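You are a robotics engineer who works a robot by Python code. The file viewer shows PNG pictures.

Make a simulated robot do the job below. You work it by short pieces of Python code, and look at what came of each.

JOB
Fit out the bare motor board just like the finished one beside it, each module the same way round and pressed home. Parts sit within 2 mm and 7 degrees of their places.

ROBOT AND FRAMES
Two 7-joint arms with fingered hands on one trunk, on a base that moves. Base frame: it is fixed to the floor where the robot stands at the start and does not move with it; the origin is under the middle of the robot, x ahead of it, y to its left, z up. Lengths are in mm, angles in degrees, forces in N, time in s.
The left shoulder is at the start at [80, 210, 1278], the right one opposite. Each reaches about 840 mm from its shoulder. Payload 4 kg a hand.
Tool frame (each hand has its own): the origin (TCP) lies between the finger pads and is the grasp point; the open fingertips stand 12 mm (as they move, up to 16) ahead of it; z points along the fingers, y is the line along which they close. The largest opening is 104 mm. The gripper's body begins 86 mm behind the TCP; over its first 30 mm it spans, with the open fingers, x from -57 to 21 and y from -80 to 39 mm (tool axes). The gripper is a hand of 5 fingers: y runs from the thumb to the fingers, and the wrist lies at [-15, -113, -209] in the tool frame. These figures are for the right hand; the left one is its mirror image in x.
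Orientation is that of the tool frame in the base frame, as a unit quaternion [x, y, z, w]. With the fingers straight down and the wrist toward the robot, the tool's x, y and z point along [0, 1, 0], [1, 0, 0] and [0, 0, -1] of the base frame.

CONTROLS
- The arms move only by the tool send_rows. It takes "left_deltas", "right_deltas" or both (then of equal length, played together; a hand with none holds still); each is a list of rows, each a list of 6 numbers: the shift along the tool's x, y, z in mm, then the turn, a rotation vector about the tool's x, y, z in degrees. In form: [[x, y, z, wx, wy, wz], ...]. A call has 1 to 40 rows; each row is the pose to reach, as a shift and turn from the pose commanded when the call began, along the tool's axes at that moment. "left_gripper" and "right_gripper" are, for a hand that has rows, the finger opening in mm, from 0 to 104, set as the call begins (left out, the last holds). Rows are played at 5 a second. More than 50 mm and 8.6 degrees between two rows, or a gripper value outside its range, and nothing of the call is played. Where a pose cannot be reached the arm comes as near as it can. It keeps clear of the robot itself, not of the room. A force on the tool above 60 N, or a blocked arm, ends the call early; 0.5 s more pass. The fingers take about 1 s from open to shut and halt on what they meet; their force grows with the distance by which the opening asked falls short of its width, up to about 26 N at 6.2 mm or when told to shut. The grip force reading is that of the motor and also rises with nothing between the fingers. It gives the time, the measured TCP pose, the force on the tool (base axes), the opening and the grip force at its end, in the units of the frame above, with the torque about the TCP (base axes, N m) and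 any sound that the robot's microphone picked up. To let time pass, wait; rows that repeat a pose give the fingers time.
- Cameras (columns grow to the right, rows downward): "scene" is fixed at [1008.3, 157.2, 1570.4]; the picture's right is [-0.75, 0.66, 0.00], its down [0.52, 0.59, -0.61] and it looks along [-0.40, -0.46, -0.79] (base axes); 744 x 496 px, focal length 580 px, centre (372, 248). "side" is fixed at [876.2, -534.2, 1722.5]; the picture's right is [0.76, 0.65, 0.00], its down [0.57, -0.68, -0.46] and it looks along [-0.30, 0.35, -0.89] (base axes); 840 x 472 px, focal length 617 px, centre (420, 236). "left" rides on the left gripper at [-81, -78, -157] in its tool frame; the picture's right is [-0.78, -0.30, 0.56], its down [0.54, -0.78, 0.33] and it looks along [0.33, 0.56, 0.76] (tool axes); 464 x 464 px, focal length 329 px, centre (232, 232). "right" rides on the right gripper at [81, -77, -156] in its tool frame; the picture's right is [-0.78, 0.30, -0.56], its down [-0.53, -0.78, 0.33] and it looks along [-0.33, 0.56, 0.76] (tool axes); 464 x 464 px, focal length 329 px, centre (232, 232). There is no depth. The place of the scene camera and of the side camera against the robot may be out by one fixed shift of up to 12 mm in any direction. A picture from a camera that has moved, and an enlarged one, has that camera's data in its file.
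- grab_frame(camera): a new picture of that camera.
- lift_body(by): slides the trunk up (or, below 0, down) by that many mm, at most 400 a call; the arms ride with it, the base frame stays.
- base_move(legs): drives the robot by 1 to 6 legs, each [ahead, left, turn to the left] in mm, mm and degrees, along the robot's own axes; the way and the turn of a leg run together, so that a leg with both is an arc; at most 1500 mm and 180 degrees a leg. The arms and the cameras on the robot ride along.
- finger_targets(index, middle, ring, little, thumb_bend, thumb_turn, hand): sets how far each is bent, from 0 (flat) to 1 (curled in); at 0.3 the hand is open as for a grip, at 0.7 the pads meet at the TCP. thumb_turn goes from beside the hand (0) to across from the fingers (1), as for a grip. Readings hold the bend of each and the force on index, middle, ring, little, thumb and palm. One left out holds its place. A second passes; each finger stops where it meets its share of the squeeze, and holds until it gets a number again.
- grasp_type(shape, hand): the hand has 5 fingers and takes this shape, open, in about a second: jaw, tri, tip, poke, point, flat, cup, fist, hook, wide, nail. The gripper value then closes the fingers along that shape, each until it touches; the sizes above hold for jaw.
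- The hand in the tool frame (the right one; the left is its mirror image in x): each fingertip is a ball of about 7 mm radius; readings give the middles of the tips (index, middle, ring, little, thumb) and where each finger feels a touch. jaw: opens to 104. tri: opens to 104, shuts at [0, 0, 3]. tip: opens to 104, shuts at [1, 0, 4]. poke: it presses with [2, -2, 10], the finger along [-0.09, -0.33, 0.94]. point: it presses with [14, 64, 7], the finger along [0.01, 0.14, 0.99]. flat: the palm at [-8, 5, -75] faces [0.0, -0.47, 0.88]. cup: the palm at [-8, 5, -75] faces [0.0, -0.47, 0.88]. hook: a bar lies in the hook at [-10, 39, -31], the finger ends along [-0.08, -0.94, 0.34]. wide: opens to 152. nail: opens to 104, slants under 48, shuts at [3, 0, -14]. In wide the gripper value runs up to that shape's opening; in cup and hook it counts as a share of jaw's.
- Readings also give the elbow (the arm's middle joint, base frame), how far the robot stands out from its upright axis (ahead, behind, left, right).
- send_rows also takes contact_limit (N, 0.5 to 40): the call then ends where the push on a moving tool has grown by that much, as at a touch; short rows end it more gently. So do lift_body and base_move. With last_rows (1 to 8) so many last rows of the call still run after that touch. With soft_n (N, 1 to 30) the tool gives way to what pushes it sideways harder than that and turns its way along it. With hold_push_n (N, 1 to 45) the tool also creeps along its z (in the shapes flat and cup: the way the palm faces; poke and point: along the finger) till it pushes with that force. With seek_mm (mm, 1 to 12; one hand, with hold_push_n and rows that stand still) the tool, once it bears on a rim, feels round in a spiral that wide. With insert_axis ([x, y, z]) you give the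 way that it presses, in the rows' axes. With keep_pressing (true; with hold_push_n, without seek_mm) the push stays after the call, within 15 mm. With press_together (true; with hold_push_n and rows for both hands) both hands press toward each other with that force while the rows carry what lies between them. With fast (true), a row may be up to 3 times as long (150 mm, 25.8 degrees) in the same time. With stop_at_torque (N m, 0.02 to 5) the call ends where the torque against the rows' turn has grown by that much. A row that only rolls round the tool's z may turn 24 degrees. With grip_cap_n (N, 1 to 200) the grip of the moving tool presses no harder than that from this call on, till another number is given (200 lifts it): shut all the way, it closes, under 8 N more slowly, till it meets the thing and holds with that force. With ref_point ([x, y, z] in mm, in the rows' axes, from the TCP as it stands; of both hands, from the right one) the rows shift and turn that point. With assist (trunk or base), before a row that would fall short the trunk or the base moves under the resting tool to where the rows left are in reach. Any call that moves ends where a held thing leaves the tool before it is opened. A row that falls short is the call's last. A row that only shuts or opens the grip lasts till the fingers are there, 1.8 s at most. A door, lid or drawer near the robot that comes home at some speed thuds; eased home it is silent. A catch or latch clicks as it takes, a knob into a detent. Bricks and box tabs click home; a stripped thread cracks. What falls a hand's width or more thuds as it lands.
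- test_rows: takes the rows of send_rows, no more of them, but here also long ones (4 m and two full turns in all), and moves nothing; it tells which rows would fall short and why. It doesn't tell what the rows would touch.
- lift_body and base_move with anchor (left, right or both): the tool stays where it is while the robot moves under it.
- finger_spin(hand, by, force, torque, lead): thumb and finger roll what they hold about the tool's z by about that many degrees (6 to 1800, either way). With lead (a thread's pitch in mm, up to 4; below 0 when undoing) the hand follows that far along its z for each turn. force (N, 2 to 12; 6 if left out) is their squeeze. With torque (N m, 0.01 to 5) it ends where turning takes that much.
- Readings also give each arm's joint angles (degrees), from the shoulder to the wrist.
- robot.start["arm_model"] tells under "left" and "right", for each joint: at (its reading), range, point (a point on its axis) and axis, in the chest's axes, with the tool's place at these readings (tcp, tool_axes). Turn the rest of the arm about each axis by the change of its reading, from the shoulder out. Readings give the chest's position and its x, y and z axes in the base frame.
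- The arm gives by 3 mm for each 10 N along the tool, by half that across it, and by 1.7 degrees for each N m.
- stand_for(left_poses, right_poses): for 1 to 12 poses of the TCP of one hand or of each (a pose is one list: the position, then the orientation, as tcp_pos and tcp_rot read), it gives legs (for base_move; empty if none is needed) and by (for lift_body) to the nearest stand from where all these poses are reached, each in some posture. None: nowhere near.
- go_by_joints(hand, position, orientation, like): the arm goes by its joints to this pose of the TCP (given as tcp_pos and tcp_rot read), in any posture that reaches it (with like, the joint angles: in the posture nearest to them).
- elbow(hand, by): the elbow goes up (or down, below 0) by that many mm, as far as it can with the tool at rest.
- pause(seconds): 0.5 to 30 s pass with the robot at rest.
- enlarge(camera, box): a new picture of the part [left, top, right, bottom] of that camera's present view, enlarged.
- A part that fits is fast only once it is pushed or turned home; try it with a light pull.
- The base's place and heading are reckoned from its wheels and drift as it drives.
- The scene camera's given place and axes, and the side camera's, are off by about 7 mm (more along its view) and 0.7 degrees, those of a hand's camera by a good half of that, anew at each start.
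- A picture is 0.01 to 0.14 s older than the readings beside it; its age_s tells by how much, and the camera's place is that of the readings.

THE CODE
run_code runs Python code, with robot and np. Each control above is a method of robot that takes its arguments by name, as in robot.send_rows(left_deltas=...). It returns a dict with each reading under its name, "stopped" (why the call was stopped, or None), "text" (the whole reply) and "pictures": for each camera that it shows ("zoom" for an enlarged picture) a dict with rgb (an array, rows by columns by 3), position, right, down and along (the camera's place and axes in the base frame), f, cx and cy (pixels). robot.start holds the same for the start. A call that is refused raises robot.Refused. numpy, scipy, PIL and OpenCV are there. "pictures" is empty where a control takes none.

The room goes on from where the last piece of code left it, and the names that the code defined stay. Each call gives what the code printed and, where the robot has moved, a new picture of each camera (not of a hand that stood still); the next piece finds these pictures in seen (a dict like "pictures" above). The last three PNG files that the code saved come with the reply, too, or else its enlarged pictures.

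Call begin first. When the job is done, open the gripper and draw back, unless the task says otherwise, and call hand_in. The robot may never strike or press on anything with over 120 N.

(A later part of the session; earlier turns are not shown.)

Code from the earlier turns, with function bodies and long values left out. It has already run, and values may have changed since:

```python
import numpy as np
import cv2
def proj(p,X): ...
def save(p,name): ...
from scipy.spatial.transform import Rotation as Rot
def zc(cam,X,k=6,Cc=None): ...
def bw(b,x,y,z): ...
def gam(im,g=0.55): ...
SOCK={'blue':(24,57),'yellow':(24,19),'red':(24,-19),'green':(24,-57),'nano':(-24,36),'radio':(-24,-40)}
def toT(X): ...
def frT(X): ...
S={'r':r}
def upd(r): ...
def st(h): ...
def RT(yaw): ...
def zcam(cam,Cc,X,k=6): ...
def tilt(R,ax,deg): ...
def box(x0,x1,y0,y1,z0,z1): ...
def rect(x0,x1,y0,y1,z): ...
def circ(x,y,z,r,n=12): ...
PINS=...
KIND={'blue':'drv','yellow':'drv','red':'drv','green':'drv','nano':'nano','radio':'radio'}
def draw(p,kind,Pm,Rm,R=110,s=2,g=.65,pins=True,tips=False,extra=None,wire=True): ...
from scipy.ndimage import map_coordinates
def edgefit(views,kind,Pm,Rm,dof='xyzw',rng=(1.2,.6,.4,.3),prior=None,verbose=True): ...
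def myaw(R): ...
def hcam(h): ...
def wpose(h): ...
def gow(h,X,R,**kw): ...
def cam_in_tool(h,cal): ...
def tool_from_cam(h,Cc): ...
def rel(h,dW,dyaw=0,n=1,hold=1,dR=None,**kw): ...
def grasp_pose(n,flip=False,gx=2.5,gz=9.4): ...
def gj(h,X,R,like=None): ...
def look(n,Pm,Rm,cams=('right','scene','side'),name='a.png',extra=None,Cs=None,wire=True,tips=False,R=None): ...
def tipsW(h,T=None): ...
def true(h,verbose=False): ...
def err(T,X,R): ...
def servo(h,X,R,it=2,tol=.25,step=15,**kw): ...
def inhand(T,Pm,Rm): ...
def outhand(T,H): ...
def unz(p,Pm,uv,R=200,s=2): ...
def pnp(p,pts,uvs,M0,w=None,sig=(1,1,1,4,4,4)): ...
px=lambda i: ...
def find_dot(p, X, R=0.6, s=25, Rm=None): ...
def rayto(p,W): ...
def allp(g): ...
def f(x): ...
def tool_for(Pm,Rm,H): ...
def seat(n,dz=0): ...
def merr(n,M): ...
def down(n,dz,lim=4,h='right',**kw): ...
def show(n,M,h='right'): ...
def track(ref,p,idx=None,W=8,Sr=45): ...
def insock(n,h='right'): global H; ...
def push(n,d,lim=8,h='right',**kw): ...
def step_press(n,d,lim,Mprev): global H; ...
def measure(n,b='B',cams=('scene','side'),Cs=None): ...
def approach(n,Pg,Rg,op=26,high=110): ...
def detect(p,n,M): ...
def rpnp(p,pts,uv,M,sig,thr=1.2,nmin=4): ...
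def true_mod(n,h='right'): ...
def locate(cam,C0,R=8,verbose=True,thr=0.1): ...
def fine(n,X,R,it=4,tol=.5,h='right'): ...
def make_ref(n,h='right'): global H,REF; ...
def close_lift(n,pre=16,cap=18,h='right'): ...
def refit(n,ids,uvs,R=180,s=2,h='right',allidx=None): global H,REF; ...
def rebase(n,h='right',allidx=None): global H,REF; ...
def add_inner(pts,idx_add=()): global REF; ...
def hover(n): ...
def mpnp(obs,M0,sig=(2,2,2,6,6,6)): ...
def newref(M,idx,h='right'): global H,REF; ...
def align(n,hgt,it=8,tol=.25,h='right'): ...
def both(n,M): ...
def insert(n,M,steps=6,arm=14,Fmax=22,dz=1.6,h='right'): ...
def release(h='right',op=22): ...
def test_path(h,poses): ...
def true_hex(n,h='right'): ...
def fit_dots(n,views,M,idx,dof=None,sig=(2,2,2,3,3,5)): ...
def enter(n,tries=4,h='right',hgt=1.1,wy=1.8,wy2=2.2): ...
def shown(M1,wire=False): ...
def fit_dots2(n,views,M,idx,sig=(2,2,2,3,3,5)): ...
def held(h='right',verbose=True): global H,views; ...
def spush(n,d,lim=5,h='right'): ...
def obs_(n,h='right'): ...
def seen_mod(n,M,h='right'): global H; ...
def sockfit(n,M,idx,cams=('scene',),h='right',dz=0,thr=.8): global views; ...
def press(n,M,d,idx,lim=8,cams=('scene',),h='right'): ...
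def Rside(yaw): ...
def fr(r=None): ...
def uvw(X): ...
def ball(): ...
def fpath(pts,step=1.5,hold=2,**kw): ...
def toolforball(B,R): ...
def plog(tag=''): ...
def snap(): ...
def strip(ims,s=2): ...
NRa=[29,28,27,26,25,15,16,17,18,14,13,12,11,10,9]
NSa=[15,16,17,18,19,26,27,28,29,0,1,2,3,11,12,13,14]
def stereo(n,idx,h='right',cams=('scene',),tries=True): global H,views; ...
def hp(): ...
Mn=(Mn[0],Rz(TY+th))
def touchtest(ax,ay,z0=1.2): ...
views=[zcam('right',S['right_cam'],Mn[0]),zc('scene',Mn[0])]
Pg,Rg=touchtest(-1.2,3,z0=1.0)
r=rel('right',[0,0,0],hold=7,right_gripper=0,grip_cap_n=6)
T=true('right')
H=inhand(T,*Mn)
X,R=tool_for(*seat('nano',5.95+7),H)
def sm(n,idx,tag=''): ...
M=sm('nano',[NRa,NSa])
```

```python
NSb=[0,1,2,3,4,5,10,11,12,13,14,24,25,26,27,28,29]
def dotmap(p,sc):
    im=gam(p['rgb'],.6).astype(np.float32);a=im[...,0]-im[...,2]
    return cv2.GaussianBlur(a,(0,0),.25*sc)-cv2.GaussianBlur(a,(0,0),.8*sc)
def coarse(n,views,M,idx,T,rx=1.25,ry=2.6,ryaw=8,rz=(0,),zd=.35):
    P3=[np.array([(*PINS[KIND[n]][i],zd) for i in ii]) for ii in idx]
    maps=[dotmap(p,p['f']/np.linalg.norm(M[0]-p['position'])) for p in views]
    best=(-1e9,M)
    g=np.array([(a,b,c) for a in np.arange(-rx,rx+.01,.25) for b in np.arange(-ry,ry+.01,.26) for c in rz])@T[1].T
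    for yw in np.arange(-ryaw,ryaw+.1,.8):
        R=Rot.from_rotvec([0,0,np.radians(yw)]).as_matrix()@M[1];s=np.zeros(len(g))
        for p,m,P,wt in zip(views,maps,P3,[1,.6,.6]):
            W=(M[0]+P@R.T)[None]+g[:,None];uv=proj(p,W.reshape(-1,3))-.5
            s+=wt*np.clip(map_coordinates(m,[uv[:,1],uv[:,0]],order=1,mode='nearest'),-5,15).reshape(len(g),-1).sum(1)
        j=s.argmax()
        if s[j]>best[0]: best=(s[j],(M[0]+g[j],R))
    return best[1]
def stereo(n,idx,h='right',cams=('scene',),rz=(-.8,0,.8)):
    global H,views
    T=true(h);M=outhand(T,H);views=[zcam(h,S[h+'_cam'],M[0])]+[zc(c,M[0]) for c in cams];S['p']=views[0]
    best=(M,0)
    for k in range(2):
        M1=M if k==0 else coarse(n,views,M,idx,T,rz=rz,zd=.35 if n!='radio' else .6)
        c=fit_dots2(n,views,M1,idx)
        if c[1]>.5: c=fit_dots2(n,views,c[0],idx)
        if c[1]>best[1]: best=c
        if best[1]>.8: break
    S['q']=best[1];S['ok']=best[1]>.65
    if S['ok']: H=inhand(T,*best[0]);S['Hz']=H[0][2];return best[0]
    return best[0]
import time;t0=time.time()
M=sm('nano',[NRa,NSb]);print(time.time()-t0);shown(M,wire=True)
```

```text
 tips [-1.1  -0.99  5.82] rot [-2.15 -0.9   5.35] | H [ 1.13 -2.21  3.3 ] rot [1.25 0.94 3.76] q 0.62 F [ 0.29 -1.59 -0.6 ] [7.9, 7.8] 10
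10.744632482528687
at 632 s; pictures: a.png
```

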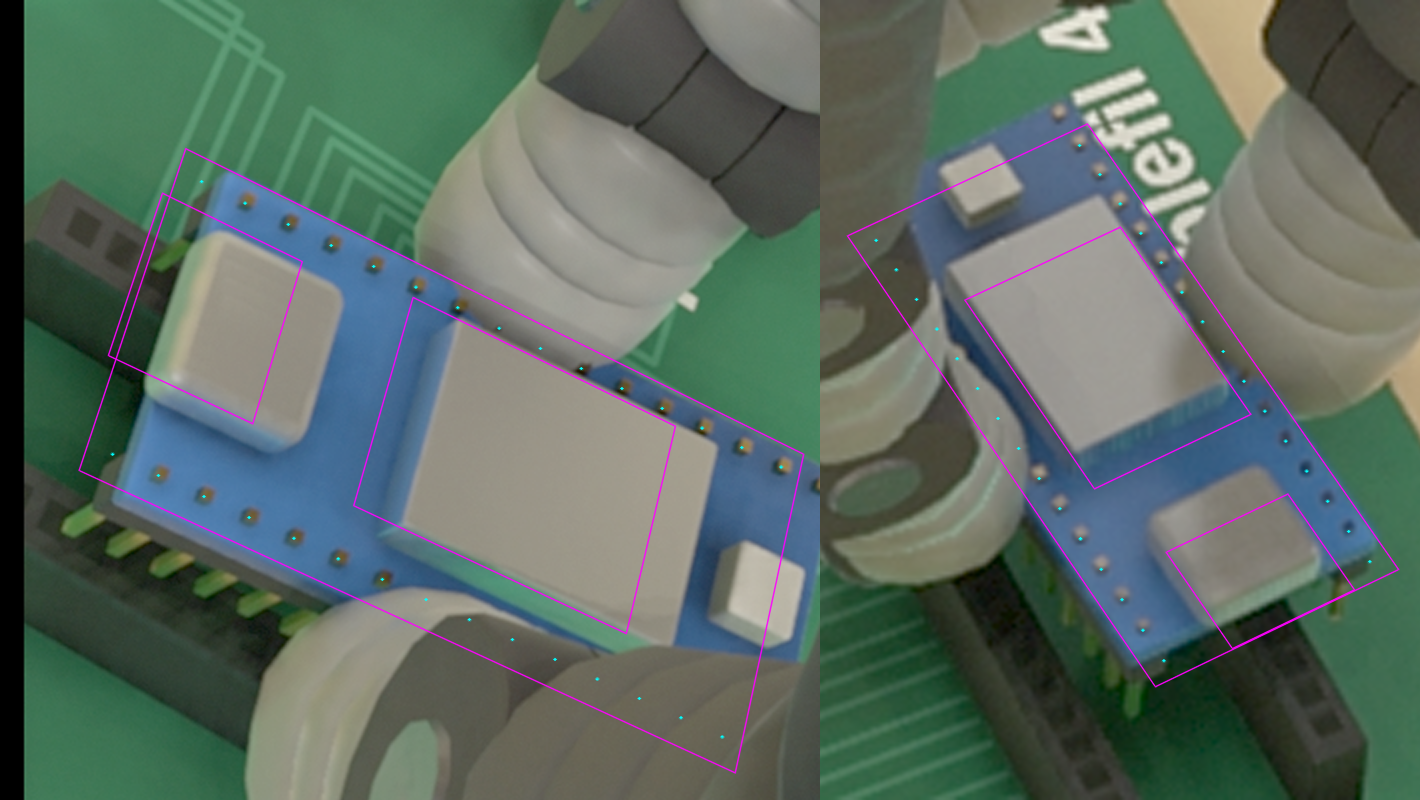

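```python
coarse.__defaults__=(2.75,2.6,8,(0,),.35)
M=sm('nano',[NRa,NSb]);shown(M,wire=True);fr()
```

```text
tips [-0.88 -3.51  5.91] rot [-2.11 -0.86  5.35] | H [-0.5  -2.8   3.49] rot [ 0.42 -0.62 -1.63] q 0.75 F [ 0.29 -1.59 -0.6 ] [7.9, 7.8] 10
[0.66, 1.0, 1.0, 1.0, 0.66, 1.0] [7.9, 0.0, 0.1, 0.1, 7.8, 0.0] [[0.8, 11.1, 4.7], [-1.0, -16.5, 3.2]] [-0.2, -1.6, -0.6] [[0.8, 5.4, 4.0], None, None, None, [-0.4, -12.3, 4.1]] []
at 632 s; pictures: a.png
```

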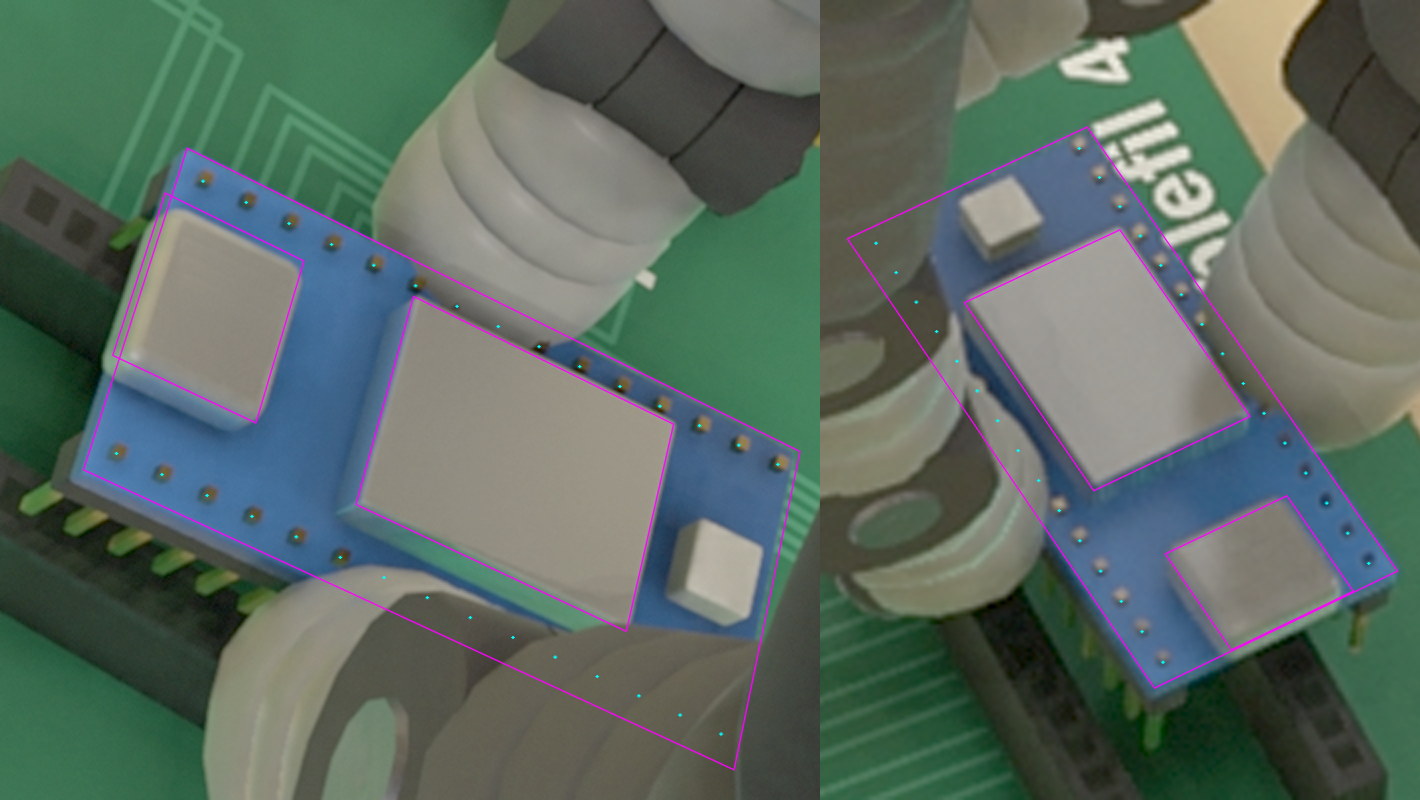

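```python
def align2(n,idx,hgt,M=None,it=5,tol=.3,wt=1.2,h='right'):
    for i in range(it+1):
        if M is None or i>0: M=sm(n,idx,' ')
        d,w=merr(n,M)
        if not S['ok']: break
        if i==it or (np.linalg.norm(d[:2])<tol and abs(d[2]-hgt)<.6 and abs(w).max()<wt): break
        X,R=tool_for(*seat(n,hgt+5.95),H);dd,ww=err(S[h+'_true'],X,R)
        if abs(w).max()<wt*.8: ww=ww*0;dd=frT([-d[0],-d[1],hgt-d[2]])
        g=1 if np.linalg.norm(dd[:2])>1.2 else .75
        rel(h,dd*[g,g,1 if abs(dd[2])>1.2 else .75],dR=ww,n=int(max(1,np.ceil(np.linalg.norm(dd)/4),np.ceil(np.linalg.norm(ww)/3))),hold=4)
    return M
IDX=[NRa,NSb]
M=align2('nano',IDX,3.0,M,it=3);shown(M,wire=True);fr()
```

```text
tips [0.82 0.79 2.57] rot [ 1.06 -0.34 -2.55] | H [ 0.22 -2.77  3.58] rot [0.14 0.03 1.27] q 0.83 F [-0.21 -0.09 -0.16] [8.2, 8.2] 10
  tips [-0.04  0.1   2.68] rot [-0.05  0.14  0.01] | H [ 0.19 -2.79  3.58] rot [ 0.1  -0.05  1.19] q 0.83 F [ 0.23  0.23 -0.08] [8.1, 8.0] 10
[0.65, 1.0, 1.0, 1.0, 0.66, 1.0] [8.1, 0.0, 0.0, 0.0, 8.0, 0.0] [[0.8, 11.1, 4.7], [0.1, -17.1, 4.1]] [0.29, 0.15, -0.08] [[0.3, 6.9, 4.0], None, None, None, [-0.5, -11.6, 4.2]] []
at 635 s; pictures: scene, right, side, a.png
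```

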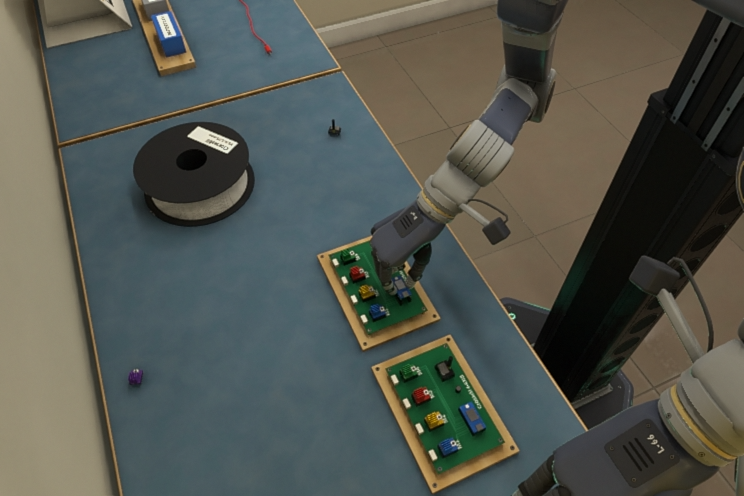

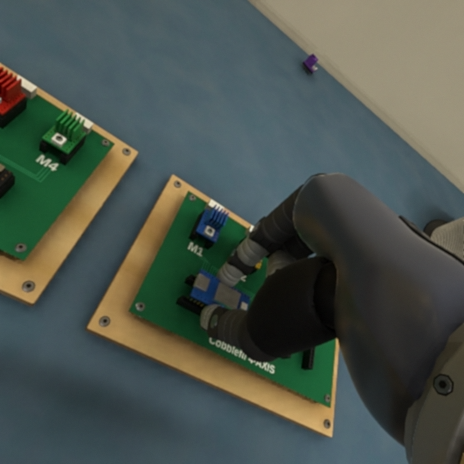

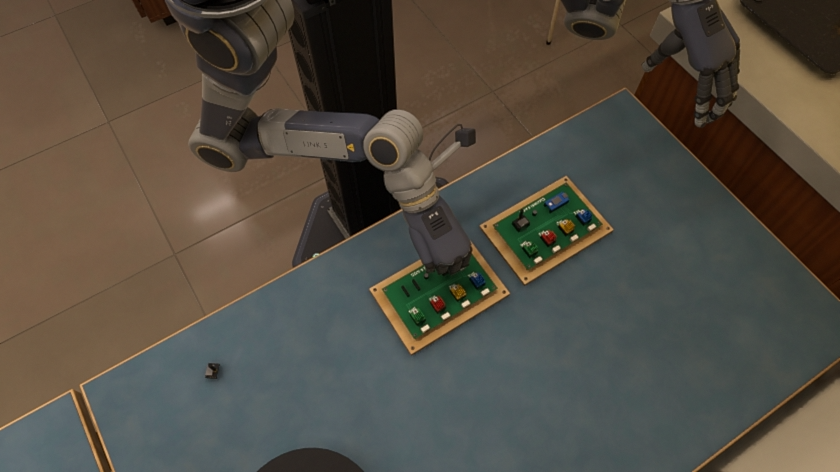

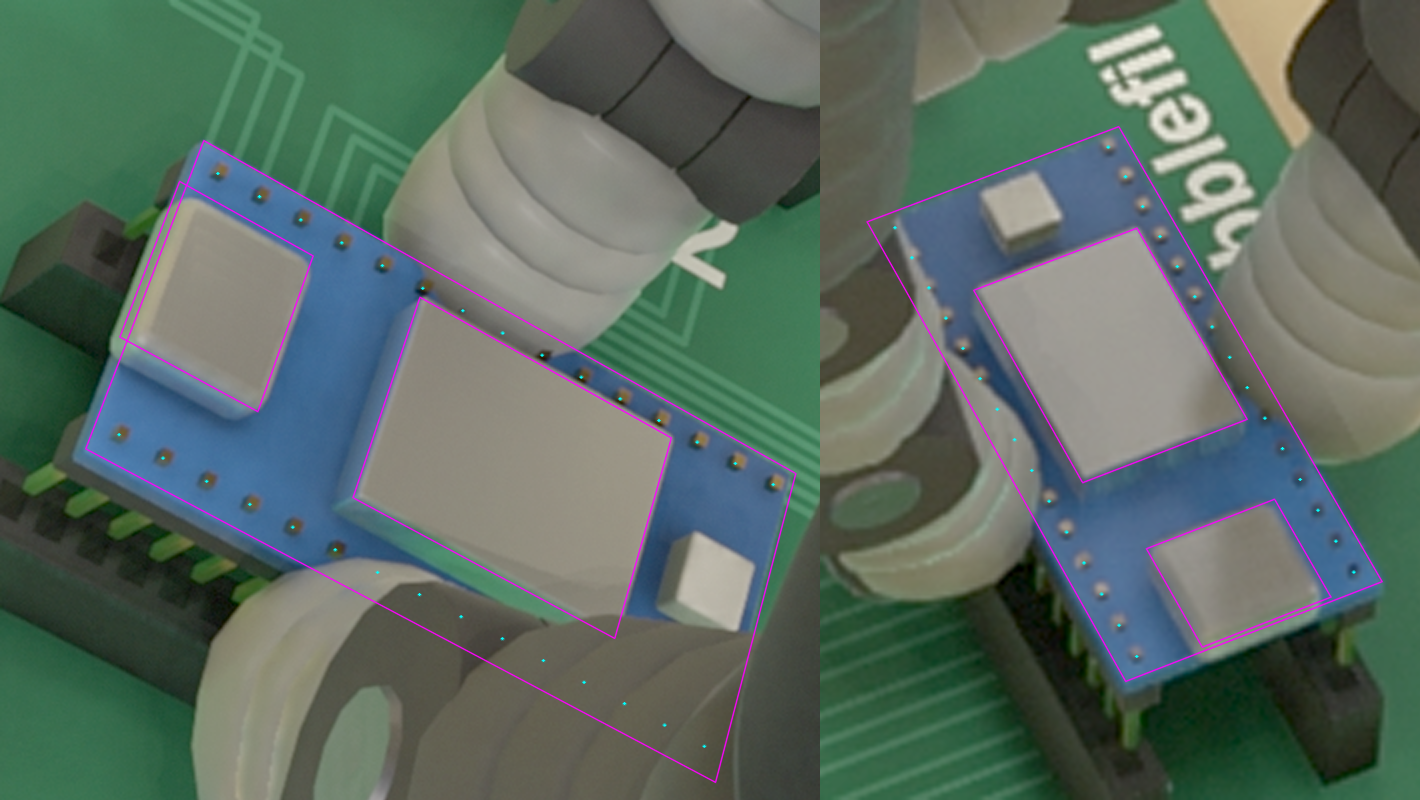

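```python
rel('right',[0,0,-1.5],n=2,hold=3,contact_limit=4);M=sm('nano',IDX)
d,w=merr('nano',M)
if np.linalg.norm(d[:2])>.4 or abs(w).max()>1.3: M=align2('nano',IDX,1.2,M,it=4,tol=.35);d,w=merr('nano',M)
if S['ok'] and np.linalg.norm(d[:2])<.45 and abs(w).max()<1.4:
    rel('right',[0,0,-(d[2]+1.0)],n=3,hold=3,contact_limit=4);M=sm('nano',IDX,'down')
shown(M,wire=False);fr()
```

```text
tips [-0.1  -0.37  1.67] rot [-1.2  -1.54  1.78] | H [-0.12 -2.91  3.15] rot [-1.5  -1.1  -0.72] q 0.75 F [ 0.2  -0.01 -0.36] [8.4, 8.2] 10
  tips [-0.09 -0.12  1.11] rot [ 0.44 -0.43 -0.34] | H [-0.01 -3.    3.11] rot [-1.81 -0.56 -0.29] q 0.80 F [-0.02  0.18 -0.16] [8.4, 8.3] 10
down tips [-0.05 -0.09  0.4 ] rot [ 1.93 -0.41 -0.4 ] | H [ 0.13 -3.1   1.35] rot [-1.78  0.94 -0.18] q 0.83 F [-0.7  -0.14  0.34] [7.7, 8.3] 10
[0.67, 1.0, 1.0, 1.0, 0.66, 1.0] [7.7, 0.0, 0.0, 0.0, 8.3, 0.1] [[0.8, 9.9, 5.2], [0.1, -17.1, 4.1]] [-0.71, 0.07, 0.34] [[0.9, 6.1, 2.5], None, None, None, [0.3, -11.5, 2.7]] []
at 639 s; pictures: scene, right, side, a.png
```

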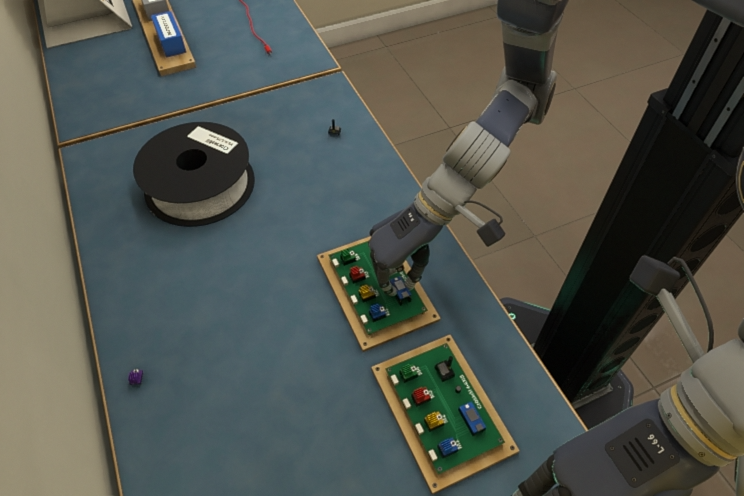

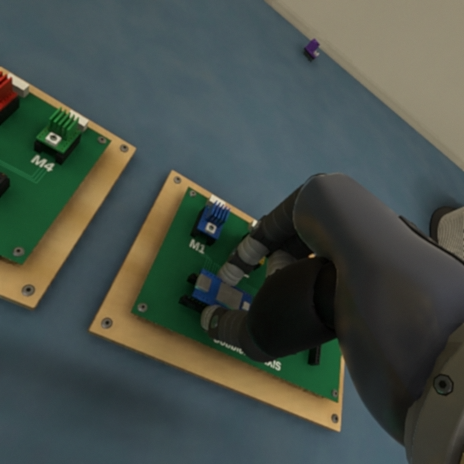

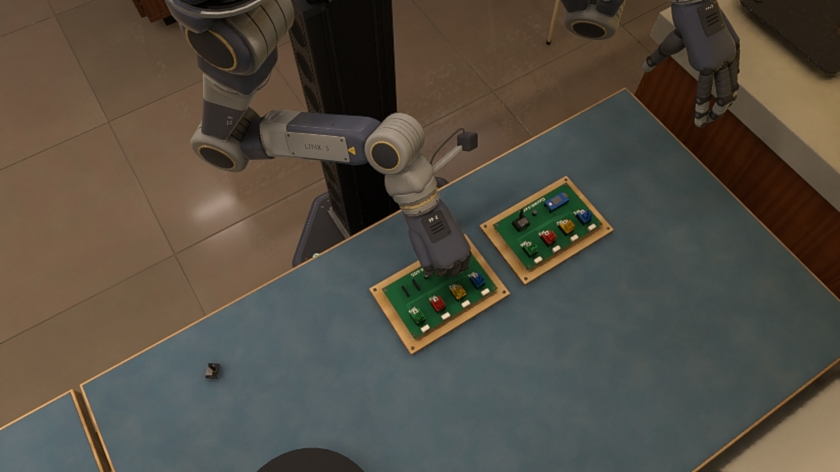

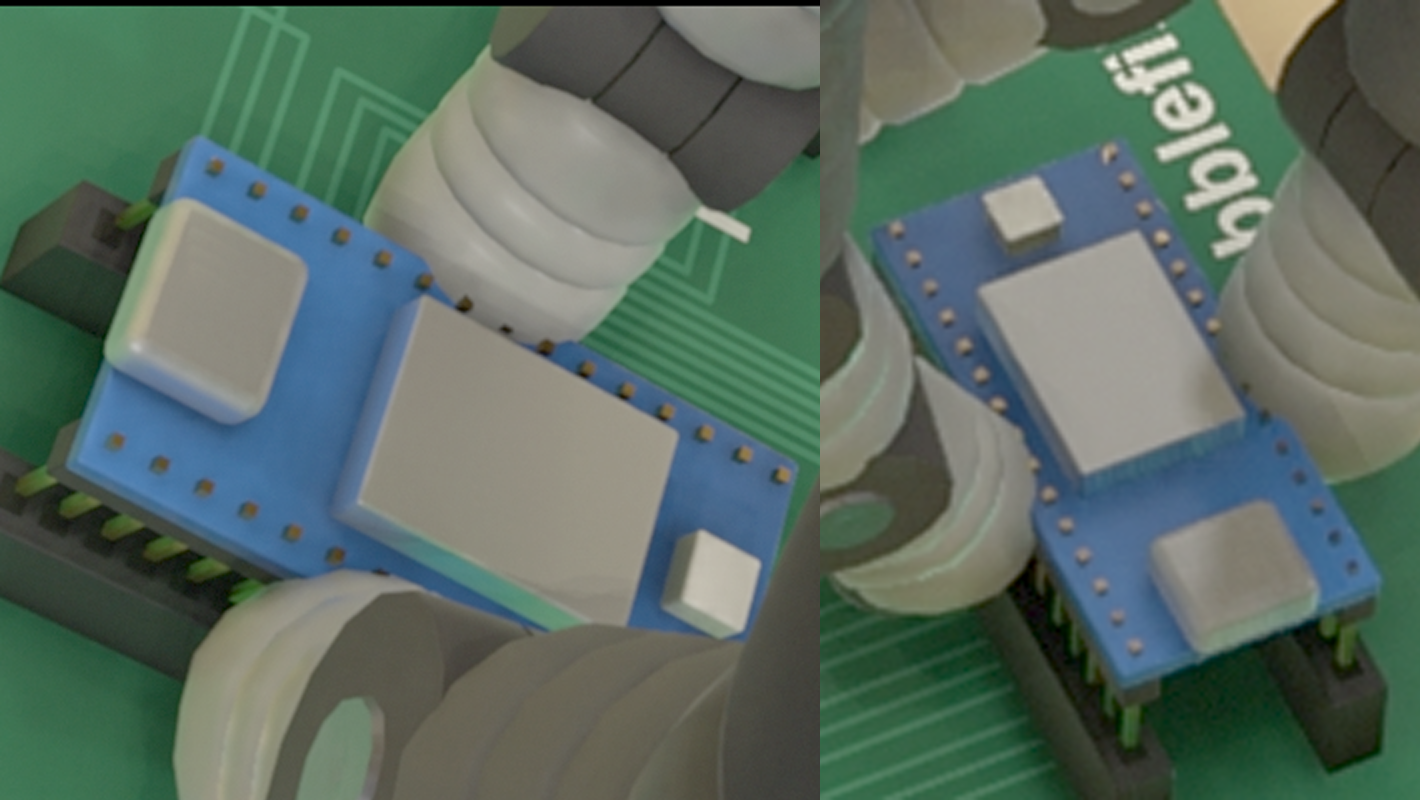

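```python
r=rel('right',[0,0,0],hold=2,grip_cap_n=4);fr()
r=rel('right',[0,0,0],hold=2,grip_cap_n=2);fr()
M=sm('nano',IDX,'cap2')
r=rel('right',[0,0,0],hold=6,right_gripper=24);fr()
M=sm('nano',IDX,'open');shown(M,wire=False)
```

```text
[0.65, 0.99, 1.0, 1.0, 0.66, 1.0] [4.5, 0.1, 0.1, 0.1, 5.9, 0.0] [[1.1, 11.0, 4.9], [-0.2, -17.9, 3.8]] [-0.99, 0.32, 0.46] [[1.3, 6.3, 3.0], None, None, None, [0.8, -12.2, 3.7]] []
[0.65, 0.96, 0.98, 0.99, 0.65, 1.0] [2.6, 0.0, 0.0, 0.0, 3.8, 0.0] [[0.7, 10.9, 3.9], [-0.2, -17.9, 3.8]] [-1.2, 0.52, 0.43] [[0.8, 6.1, 2.8], None, None, None, [-0.2, -11.4, 2.9]] []
cap2 tips [-0.05 -0.17  0.29] rot [ 1.74  0.54 -1.45] | H [-0.01 -2.79  1.78] rot [-0.87  0.67  0.93] q 0.84 F [-1.3   0.14  0.43] [2.6, 3.8] 10
[0.59, 0.93, 0.95, 0.96, 0.61, 1.0] [0.1, 0.0, 0.1, 0.1, 0.0, 0.0] [[-0.2, 19.1, 3.7], [0.0, -19.4, 3.1]] [-0.33, 0.04, 0.15] None []
open tips [-0.08 -0.19  0.3 ] rot [-4.47  0.76 -1.42] | H [ 1.18 -2.88  1.27] rot [-0.88 -5.54  0.73] q 0.89 F [-0.33 -0.06  0.15] [0.1, 0.0] 10
at 643 s; pictures: scene, right, side, a.png
```

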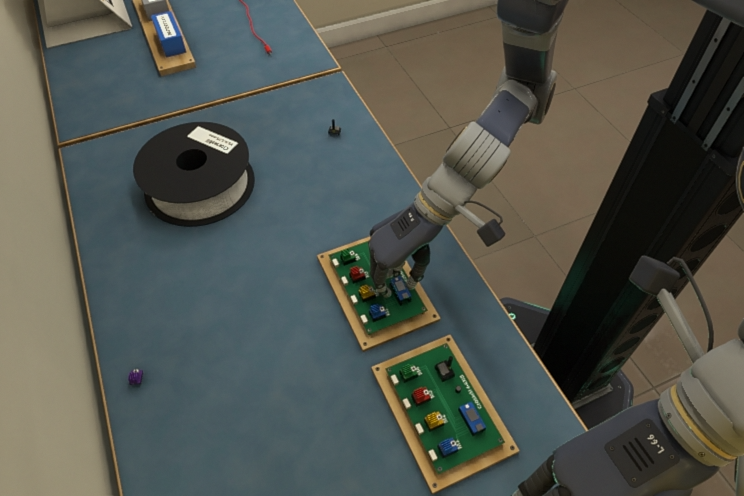

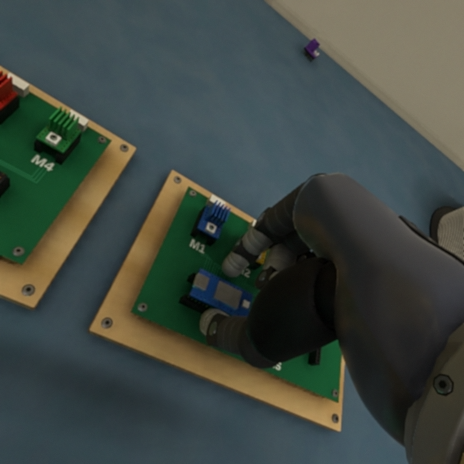

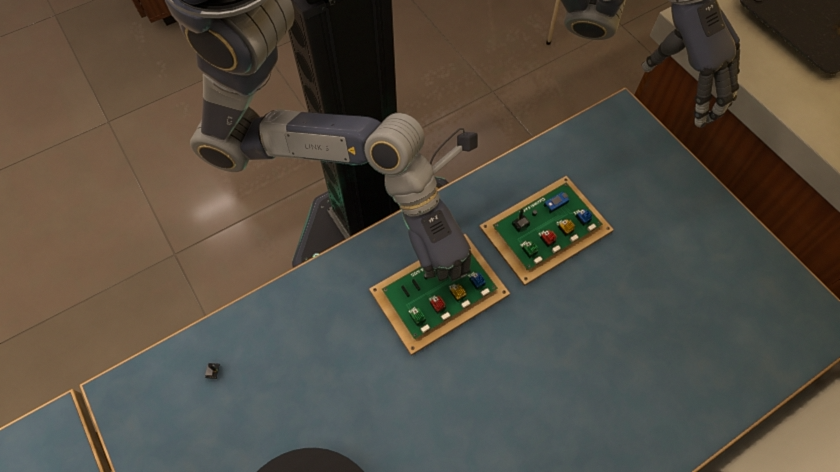

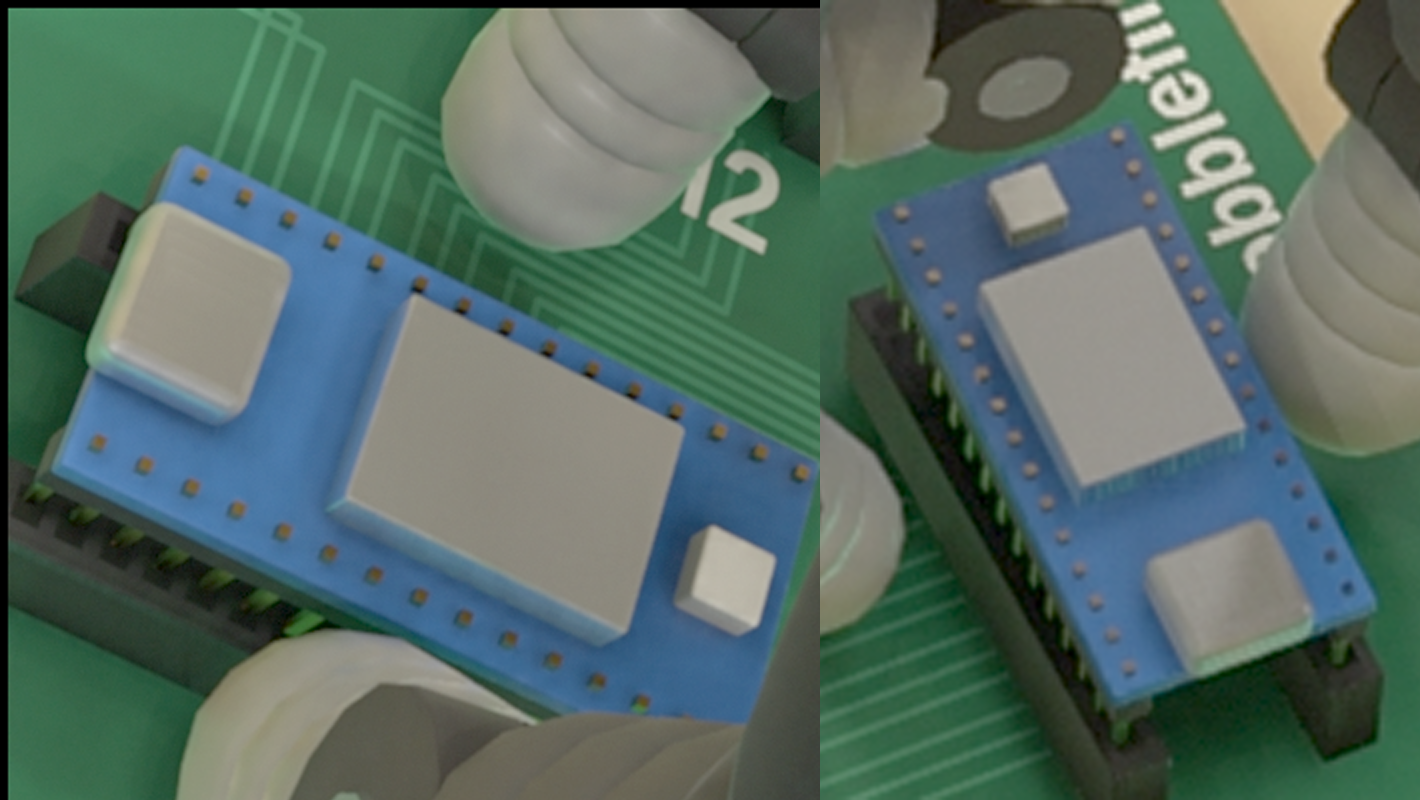

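```python
Mk=M
rel('right',[0,0,17],n=5,hold=0,contact_limit=3)
r=rel('right',[0,0,3],hold=7,right_gripper=5.5,grip_cap_n=18);fr();print(r['right_width'],r['right_finger_force'])
c0=bw('B',*SOCK['nano'],805.5)
Rq=tilt(RT(0),[1,0,0],-1.5)
def gapc():
    t=np.array(S['r']['right_fingertips']);i,b=t[0],t[4]
    return np.array([(i[0]+b[0])/2,((i[1]-7)+(b[1]+8.6))/2,((i[2]+7)+(b[2]+8.6))/2])
print(gapc())
Pq=c0+[0,0,10.35+2.5]-Rq@gapc()   # pad bottoms level with the chip top
T=servo('right',Pq+[0,0,3],Rq,it=2,tol=.4,contact_limit=3)
print([toT(e-c0) for e in tipsW('right',T)])
views=[zcam('right',S['right_cam'],Mk[0]),zc('scene',Mk[0])]
M,q=fit_dots2('nano',views,Mk,IDX);print(merr('nano',M),q)
def shx(M,wire=False,kind='nano'):
    ex=tipsW('right',S['right_true'])
    save(np.hstack([draw(views[0],kind,*M,R=230,s=2,wire=wire,g=.55,extra=ex)[:800,:820],draw(views[1],kind,*M,R=100,s=4,wire=wire,g=.55,extra=ex)[:,50:750]]),'a.png')
shx(M)
```

```text
[0.67, 0.93, 0.95, 0.96, 0.68, 1.0] [0.1, 0.0, 0.0, 0.0, 0.1, 0.0] [[1.5, 9.4, 4.0], [-0.4, -11.3, 2.5]] [0.19, -0.01, 0.25] None []
3.5 0.0
[ 0.55 -0.15 11.05]
  err T [-3.19 -0.23 -4.69] [-4.52 -0.53  2.37] screws 10
  err T [ 0.06  0.23 -0.12] [-0.08 -0.    0.06] screws 10
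[array([ 9.31,  0.72, 23.27]), array([-11.43,  -1.16,  24.23])]
(array([-0.04, -0.2 ,  0.35]), array([-4.55,  0.62, -1.37])) 0.8125
at 647 s; pictures: scene, right, side, a.png
```

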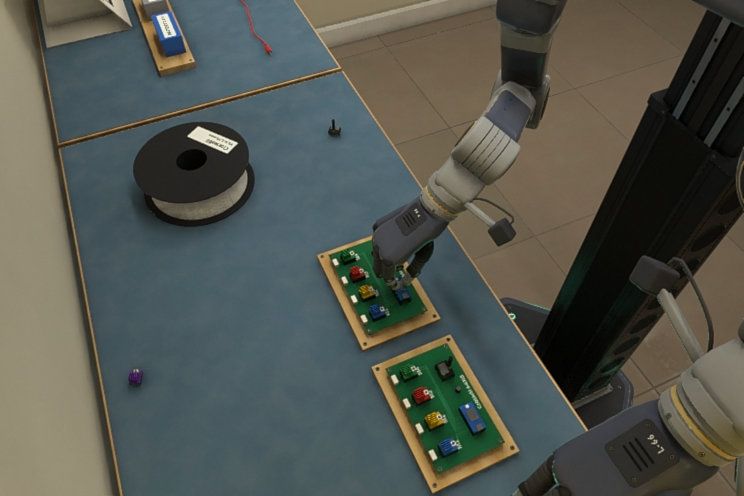

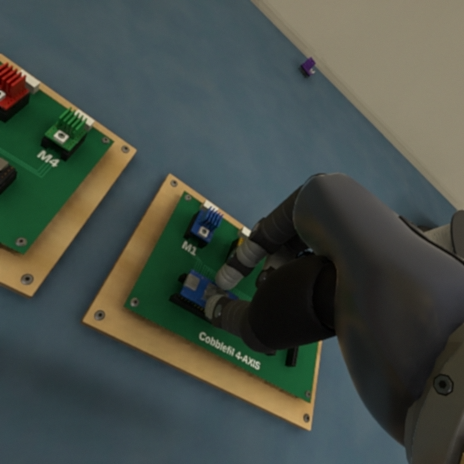

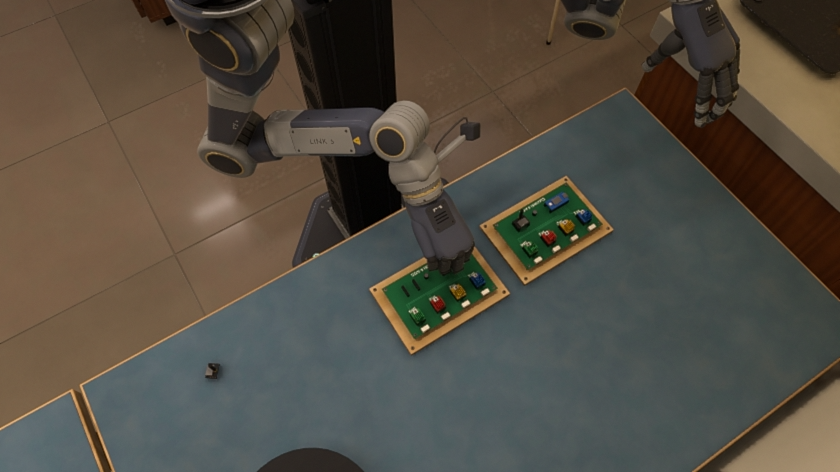

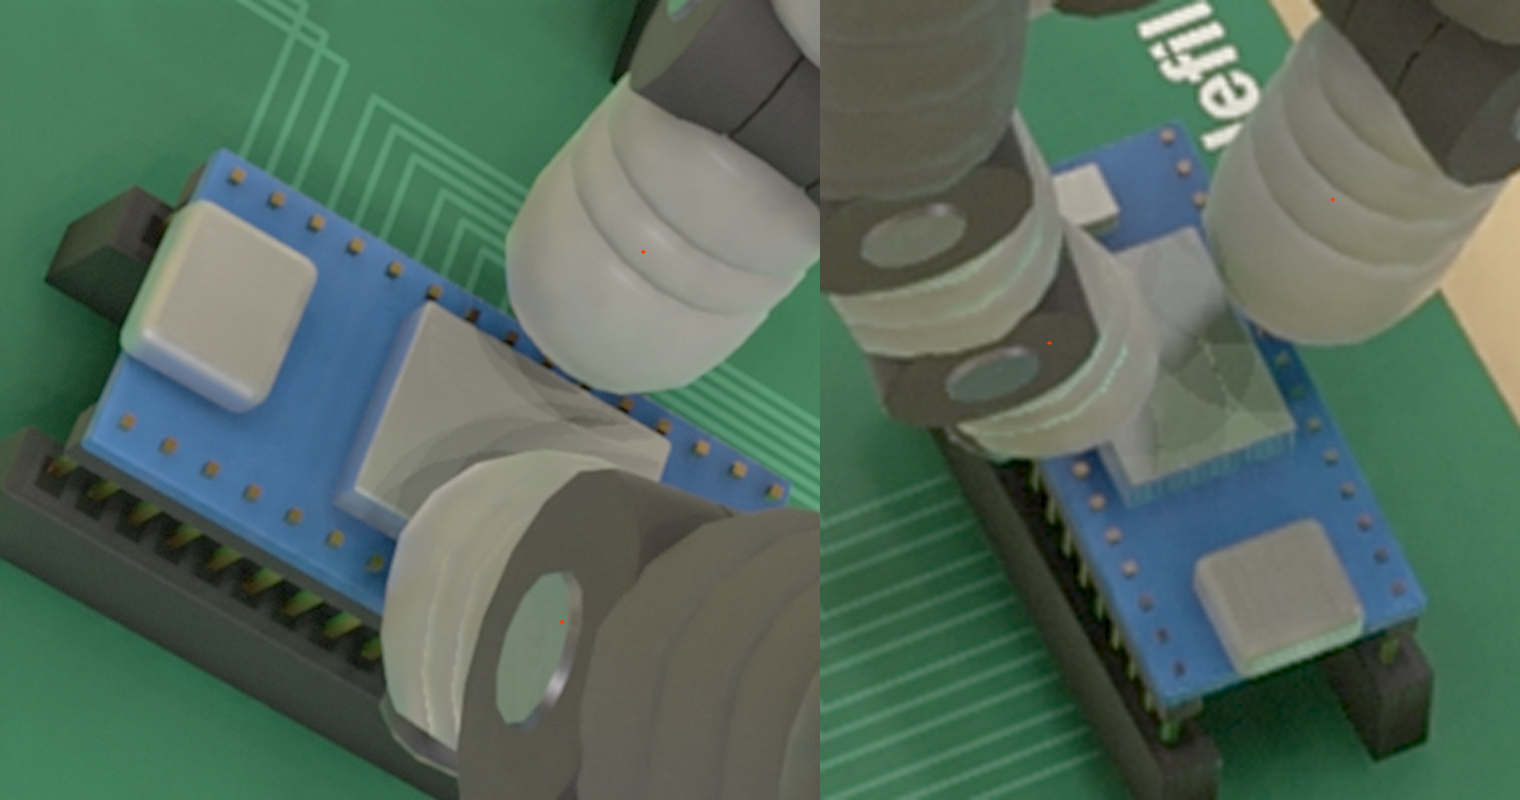

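```python
r=rel('right',[0,0,0],hold=8,right_gripper=7.8);fr();print(r['right_width'],gapc())
r=upd(robot.pause(seconds=1));fr();print(r['right_width'],gapc())
Pq=c0+[0,0,10.35+2.5]-Rq@gapc()
T=servo('right',Pq+[0,0,0.3],Rq,it=3,tol=.35,contact_limit=3)
IP=[[29,28,27,26,25,15,16,17,14,13,12,11,10,9],[0,1,2,10,11,12,13,14,25,26,27,28,29]]
def obs2(n,M,idx,dz=0,tag=''):
    M=sockfit(n,M,idx,('scene',),dz=dz,thr=.75);d,w=merr(n,M);r=S['r'];c=bw('B',*SOCK[n],805.5)
    F=toT(r.get('right_mean force',r['right_force']))
    print(tag,'tips',d,'rot',w,'q %.2f'%S['q'],'F',F,r['right_finger forces'][0::4],'balls',*[toT(e-c) for e in tipsW('right',S['right_true'])],'tcp',toT(S['right_true'][0]-c),[l for l in r['text'].split('\n') if 'sound' in l or 'click' in l]);return M
M=obs2('nano',M,IP);shx(M)
```

```text
[0.66, 0.93, 0.95, 0.96, 0.68, 1.0] [0.0, 0.1, 0.0, 0.1, 0.1, 0.0] [[0.9, 11.2, 4.2], [-0.5, -12.2, 2.5]] [-0.14, -0.05, -0.03] None []
6.4 [ 0.2   0.3  11.15]
[0.66, 0.93, 0.95, 0.96, 0.68, 1.0] [0.1, 0.0, 0.1, 0.1, 0.1, 0.0] [[0.9, 11.2, 4.2], [-0.5, -12.2, 2.5]] [-0.18, 0.04, 0.04] None []
6.4 [ 0.2   0.3  11.15]
  err T [-0.5   0.55 -2.87] [-0.15 -0.01  0.09] screws 10
  err T [-0.17 -0.07  0.39] [-0.13  0.01  0.11] screws 10
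  err T [ 0.27  0.04 -0.1 ] [ 0.39 -0.27  0.1 ] screws 10
  err T [-0.09  0.82 -0.59] [-0.13  0.43  0.08] screws 10
 tips [-0.07 -0.22  0.35] rot [-4.62  0.75 -1.42] q 0.98 F [0.28 0.21 0.1 ] [0.1, 0.0] balls [10.83 -0.13 21.05] [-12.61  -1.5   21.96] tcp [-0.5  -1.03 24.87] []
at 652 s; pictures: scene, side, a.png
```

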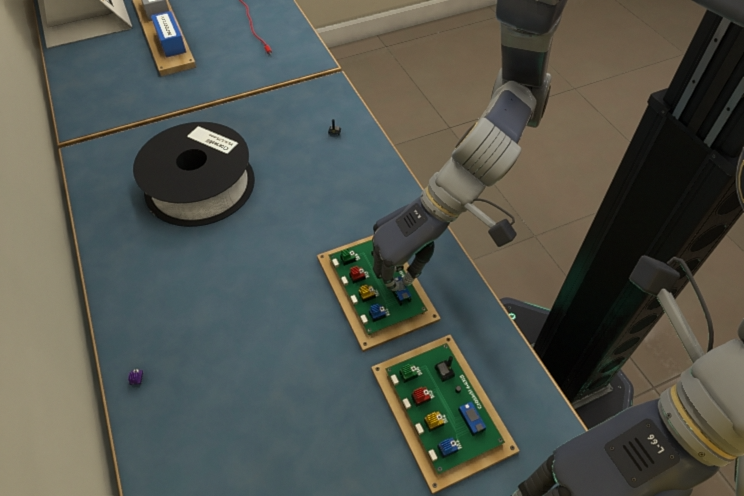

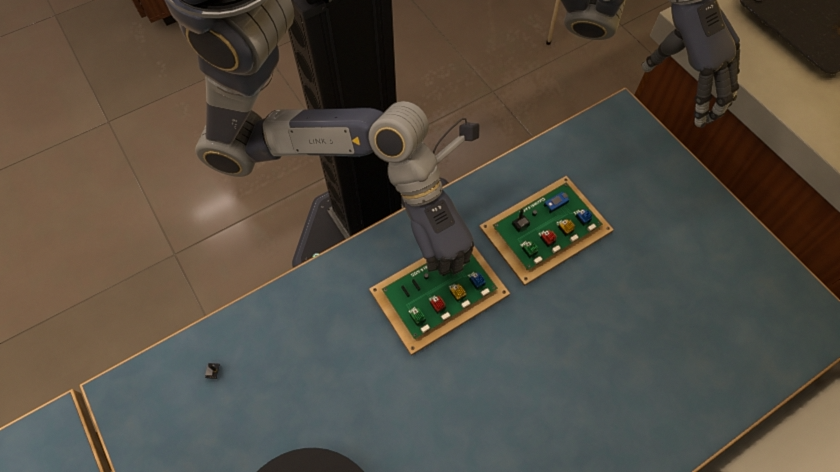

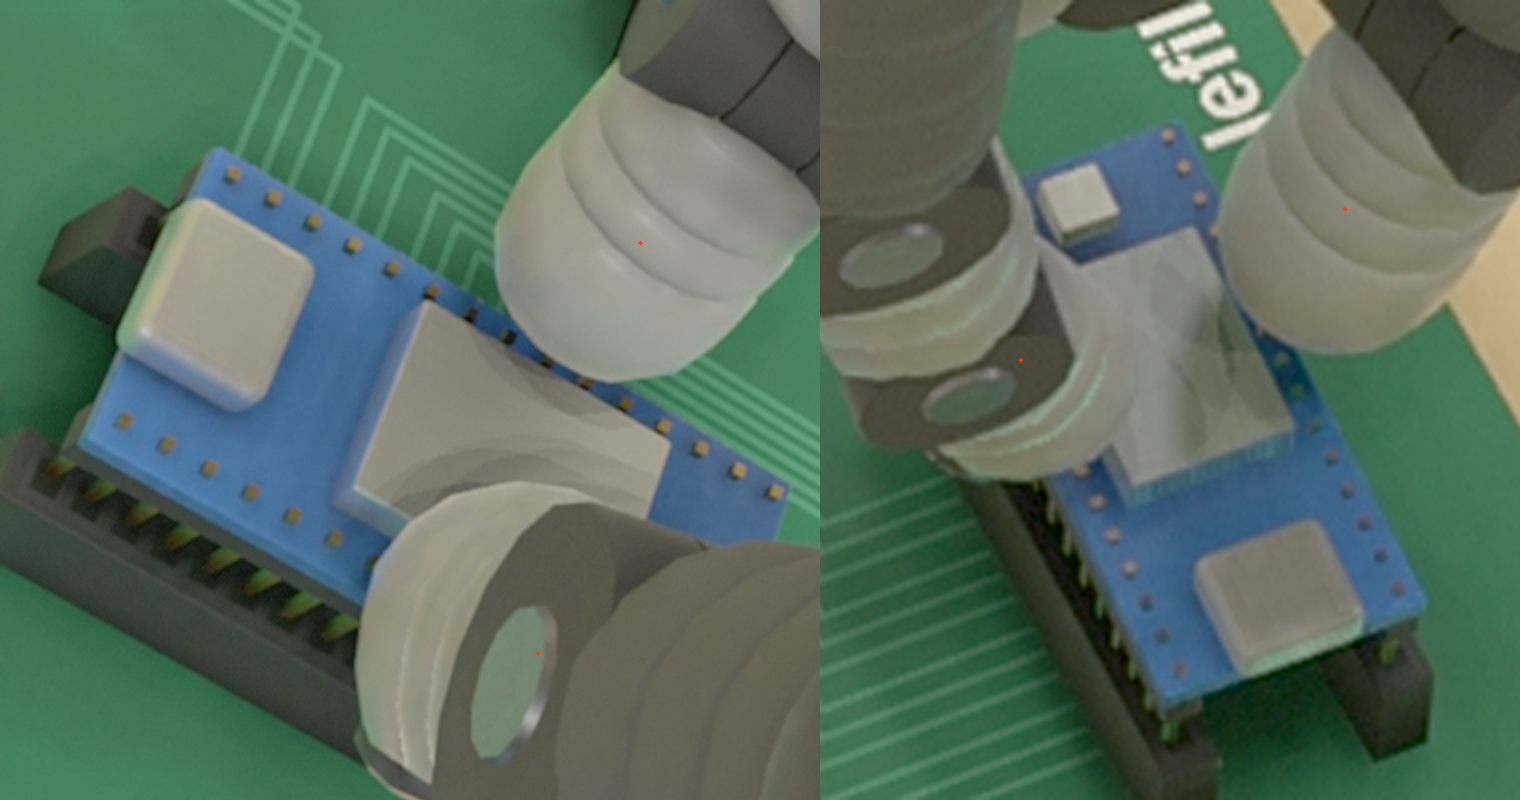

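```python
rel('right',frT([0,.5,-2.6]),n=3,hold=3,contact_limit=3);M=obs2('nano',M,IP)
for k in range(3):
    T=S['right_true'];g=toT(T[0]+T[1]@gapc()-c0)
    lat=np.clip(-g[:2]*.6,-.5,.5)*(abs(g[:2])>.3)
    rel('right',frT([lat[0],lat[1],-.9]),n=2,hold=3,contact_limit=4);M=obs2('nano',M,IP,dz=-.3)
    d,w=merr('nano',M)
    if abs(w).max()>6 or np.linalg.norm(d[:2])>.6 or S['q']<.6: break
shx(M)
```

```text
tips [-0.07 -0.21  0.36] rot [-3.37  0.67 -1.37] q 0.91 F [ 0.17 -0.32  0.48] [0.5, 0.1] balls [10.69  1.14 18.27] [-12.76  -0.24  19.18] tcp [-0.65  0.24 22.09] []
 tips [-0.06 -0.2   0.28] rot [-2.94  0.43 -1.34] q 0.85 F [0.27 0.17 1.17] [0.4, 0.7] balls [10.57  0.99 17.4 ] [-12.47  -0.38  18.23] tcp [-0.36  0.1  21.14] []
 tips [-0.08 -0.12 -0.19] rot [-6.1   4.43 -0.59] q 0.83 F [-0.43  0.33  2.3 ] [3.9, 2.2] balls [ 6.28  1.31 19.24] [-7.1   1.42 18.39] tcp [-1.1   0.41 21.29] []
at 657 s; pictures: scene, right, side, a.png
```

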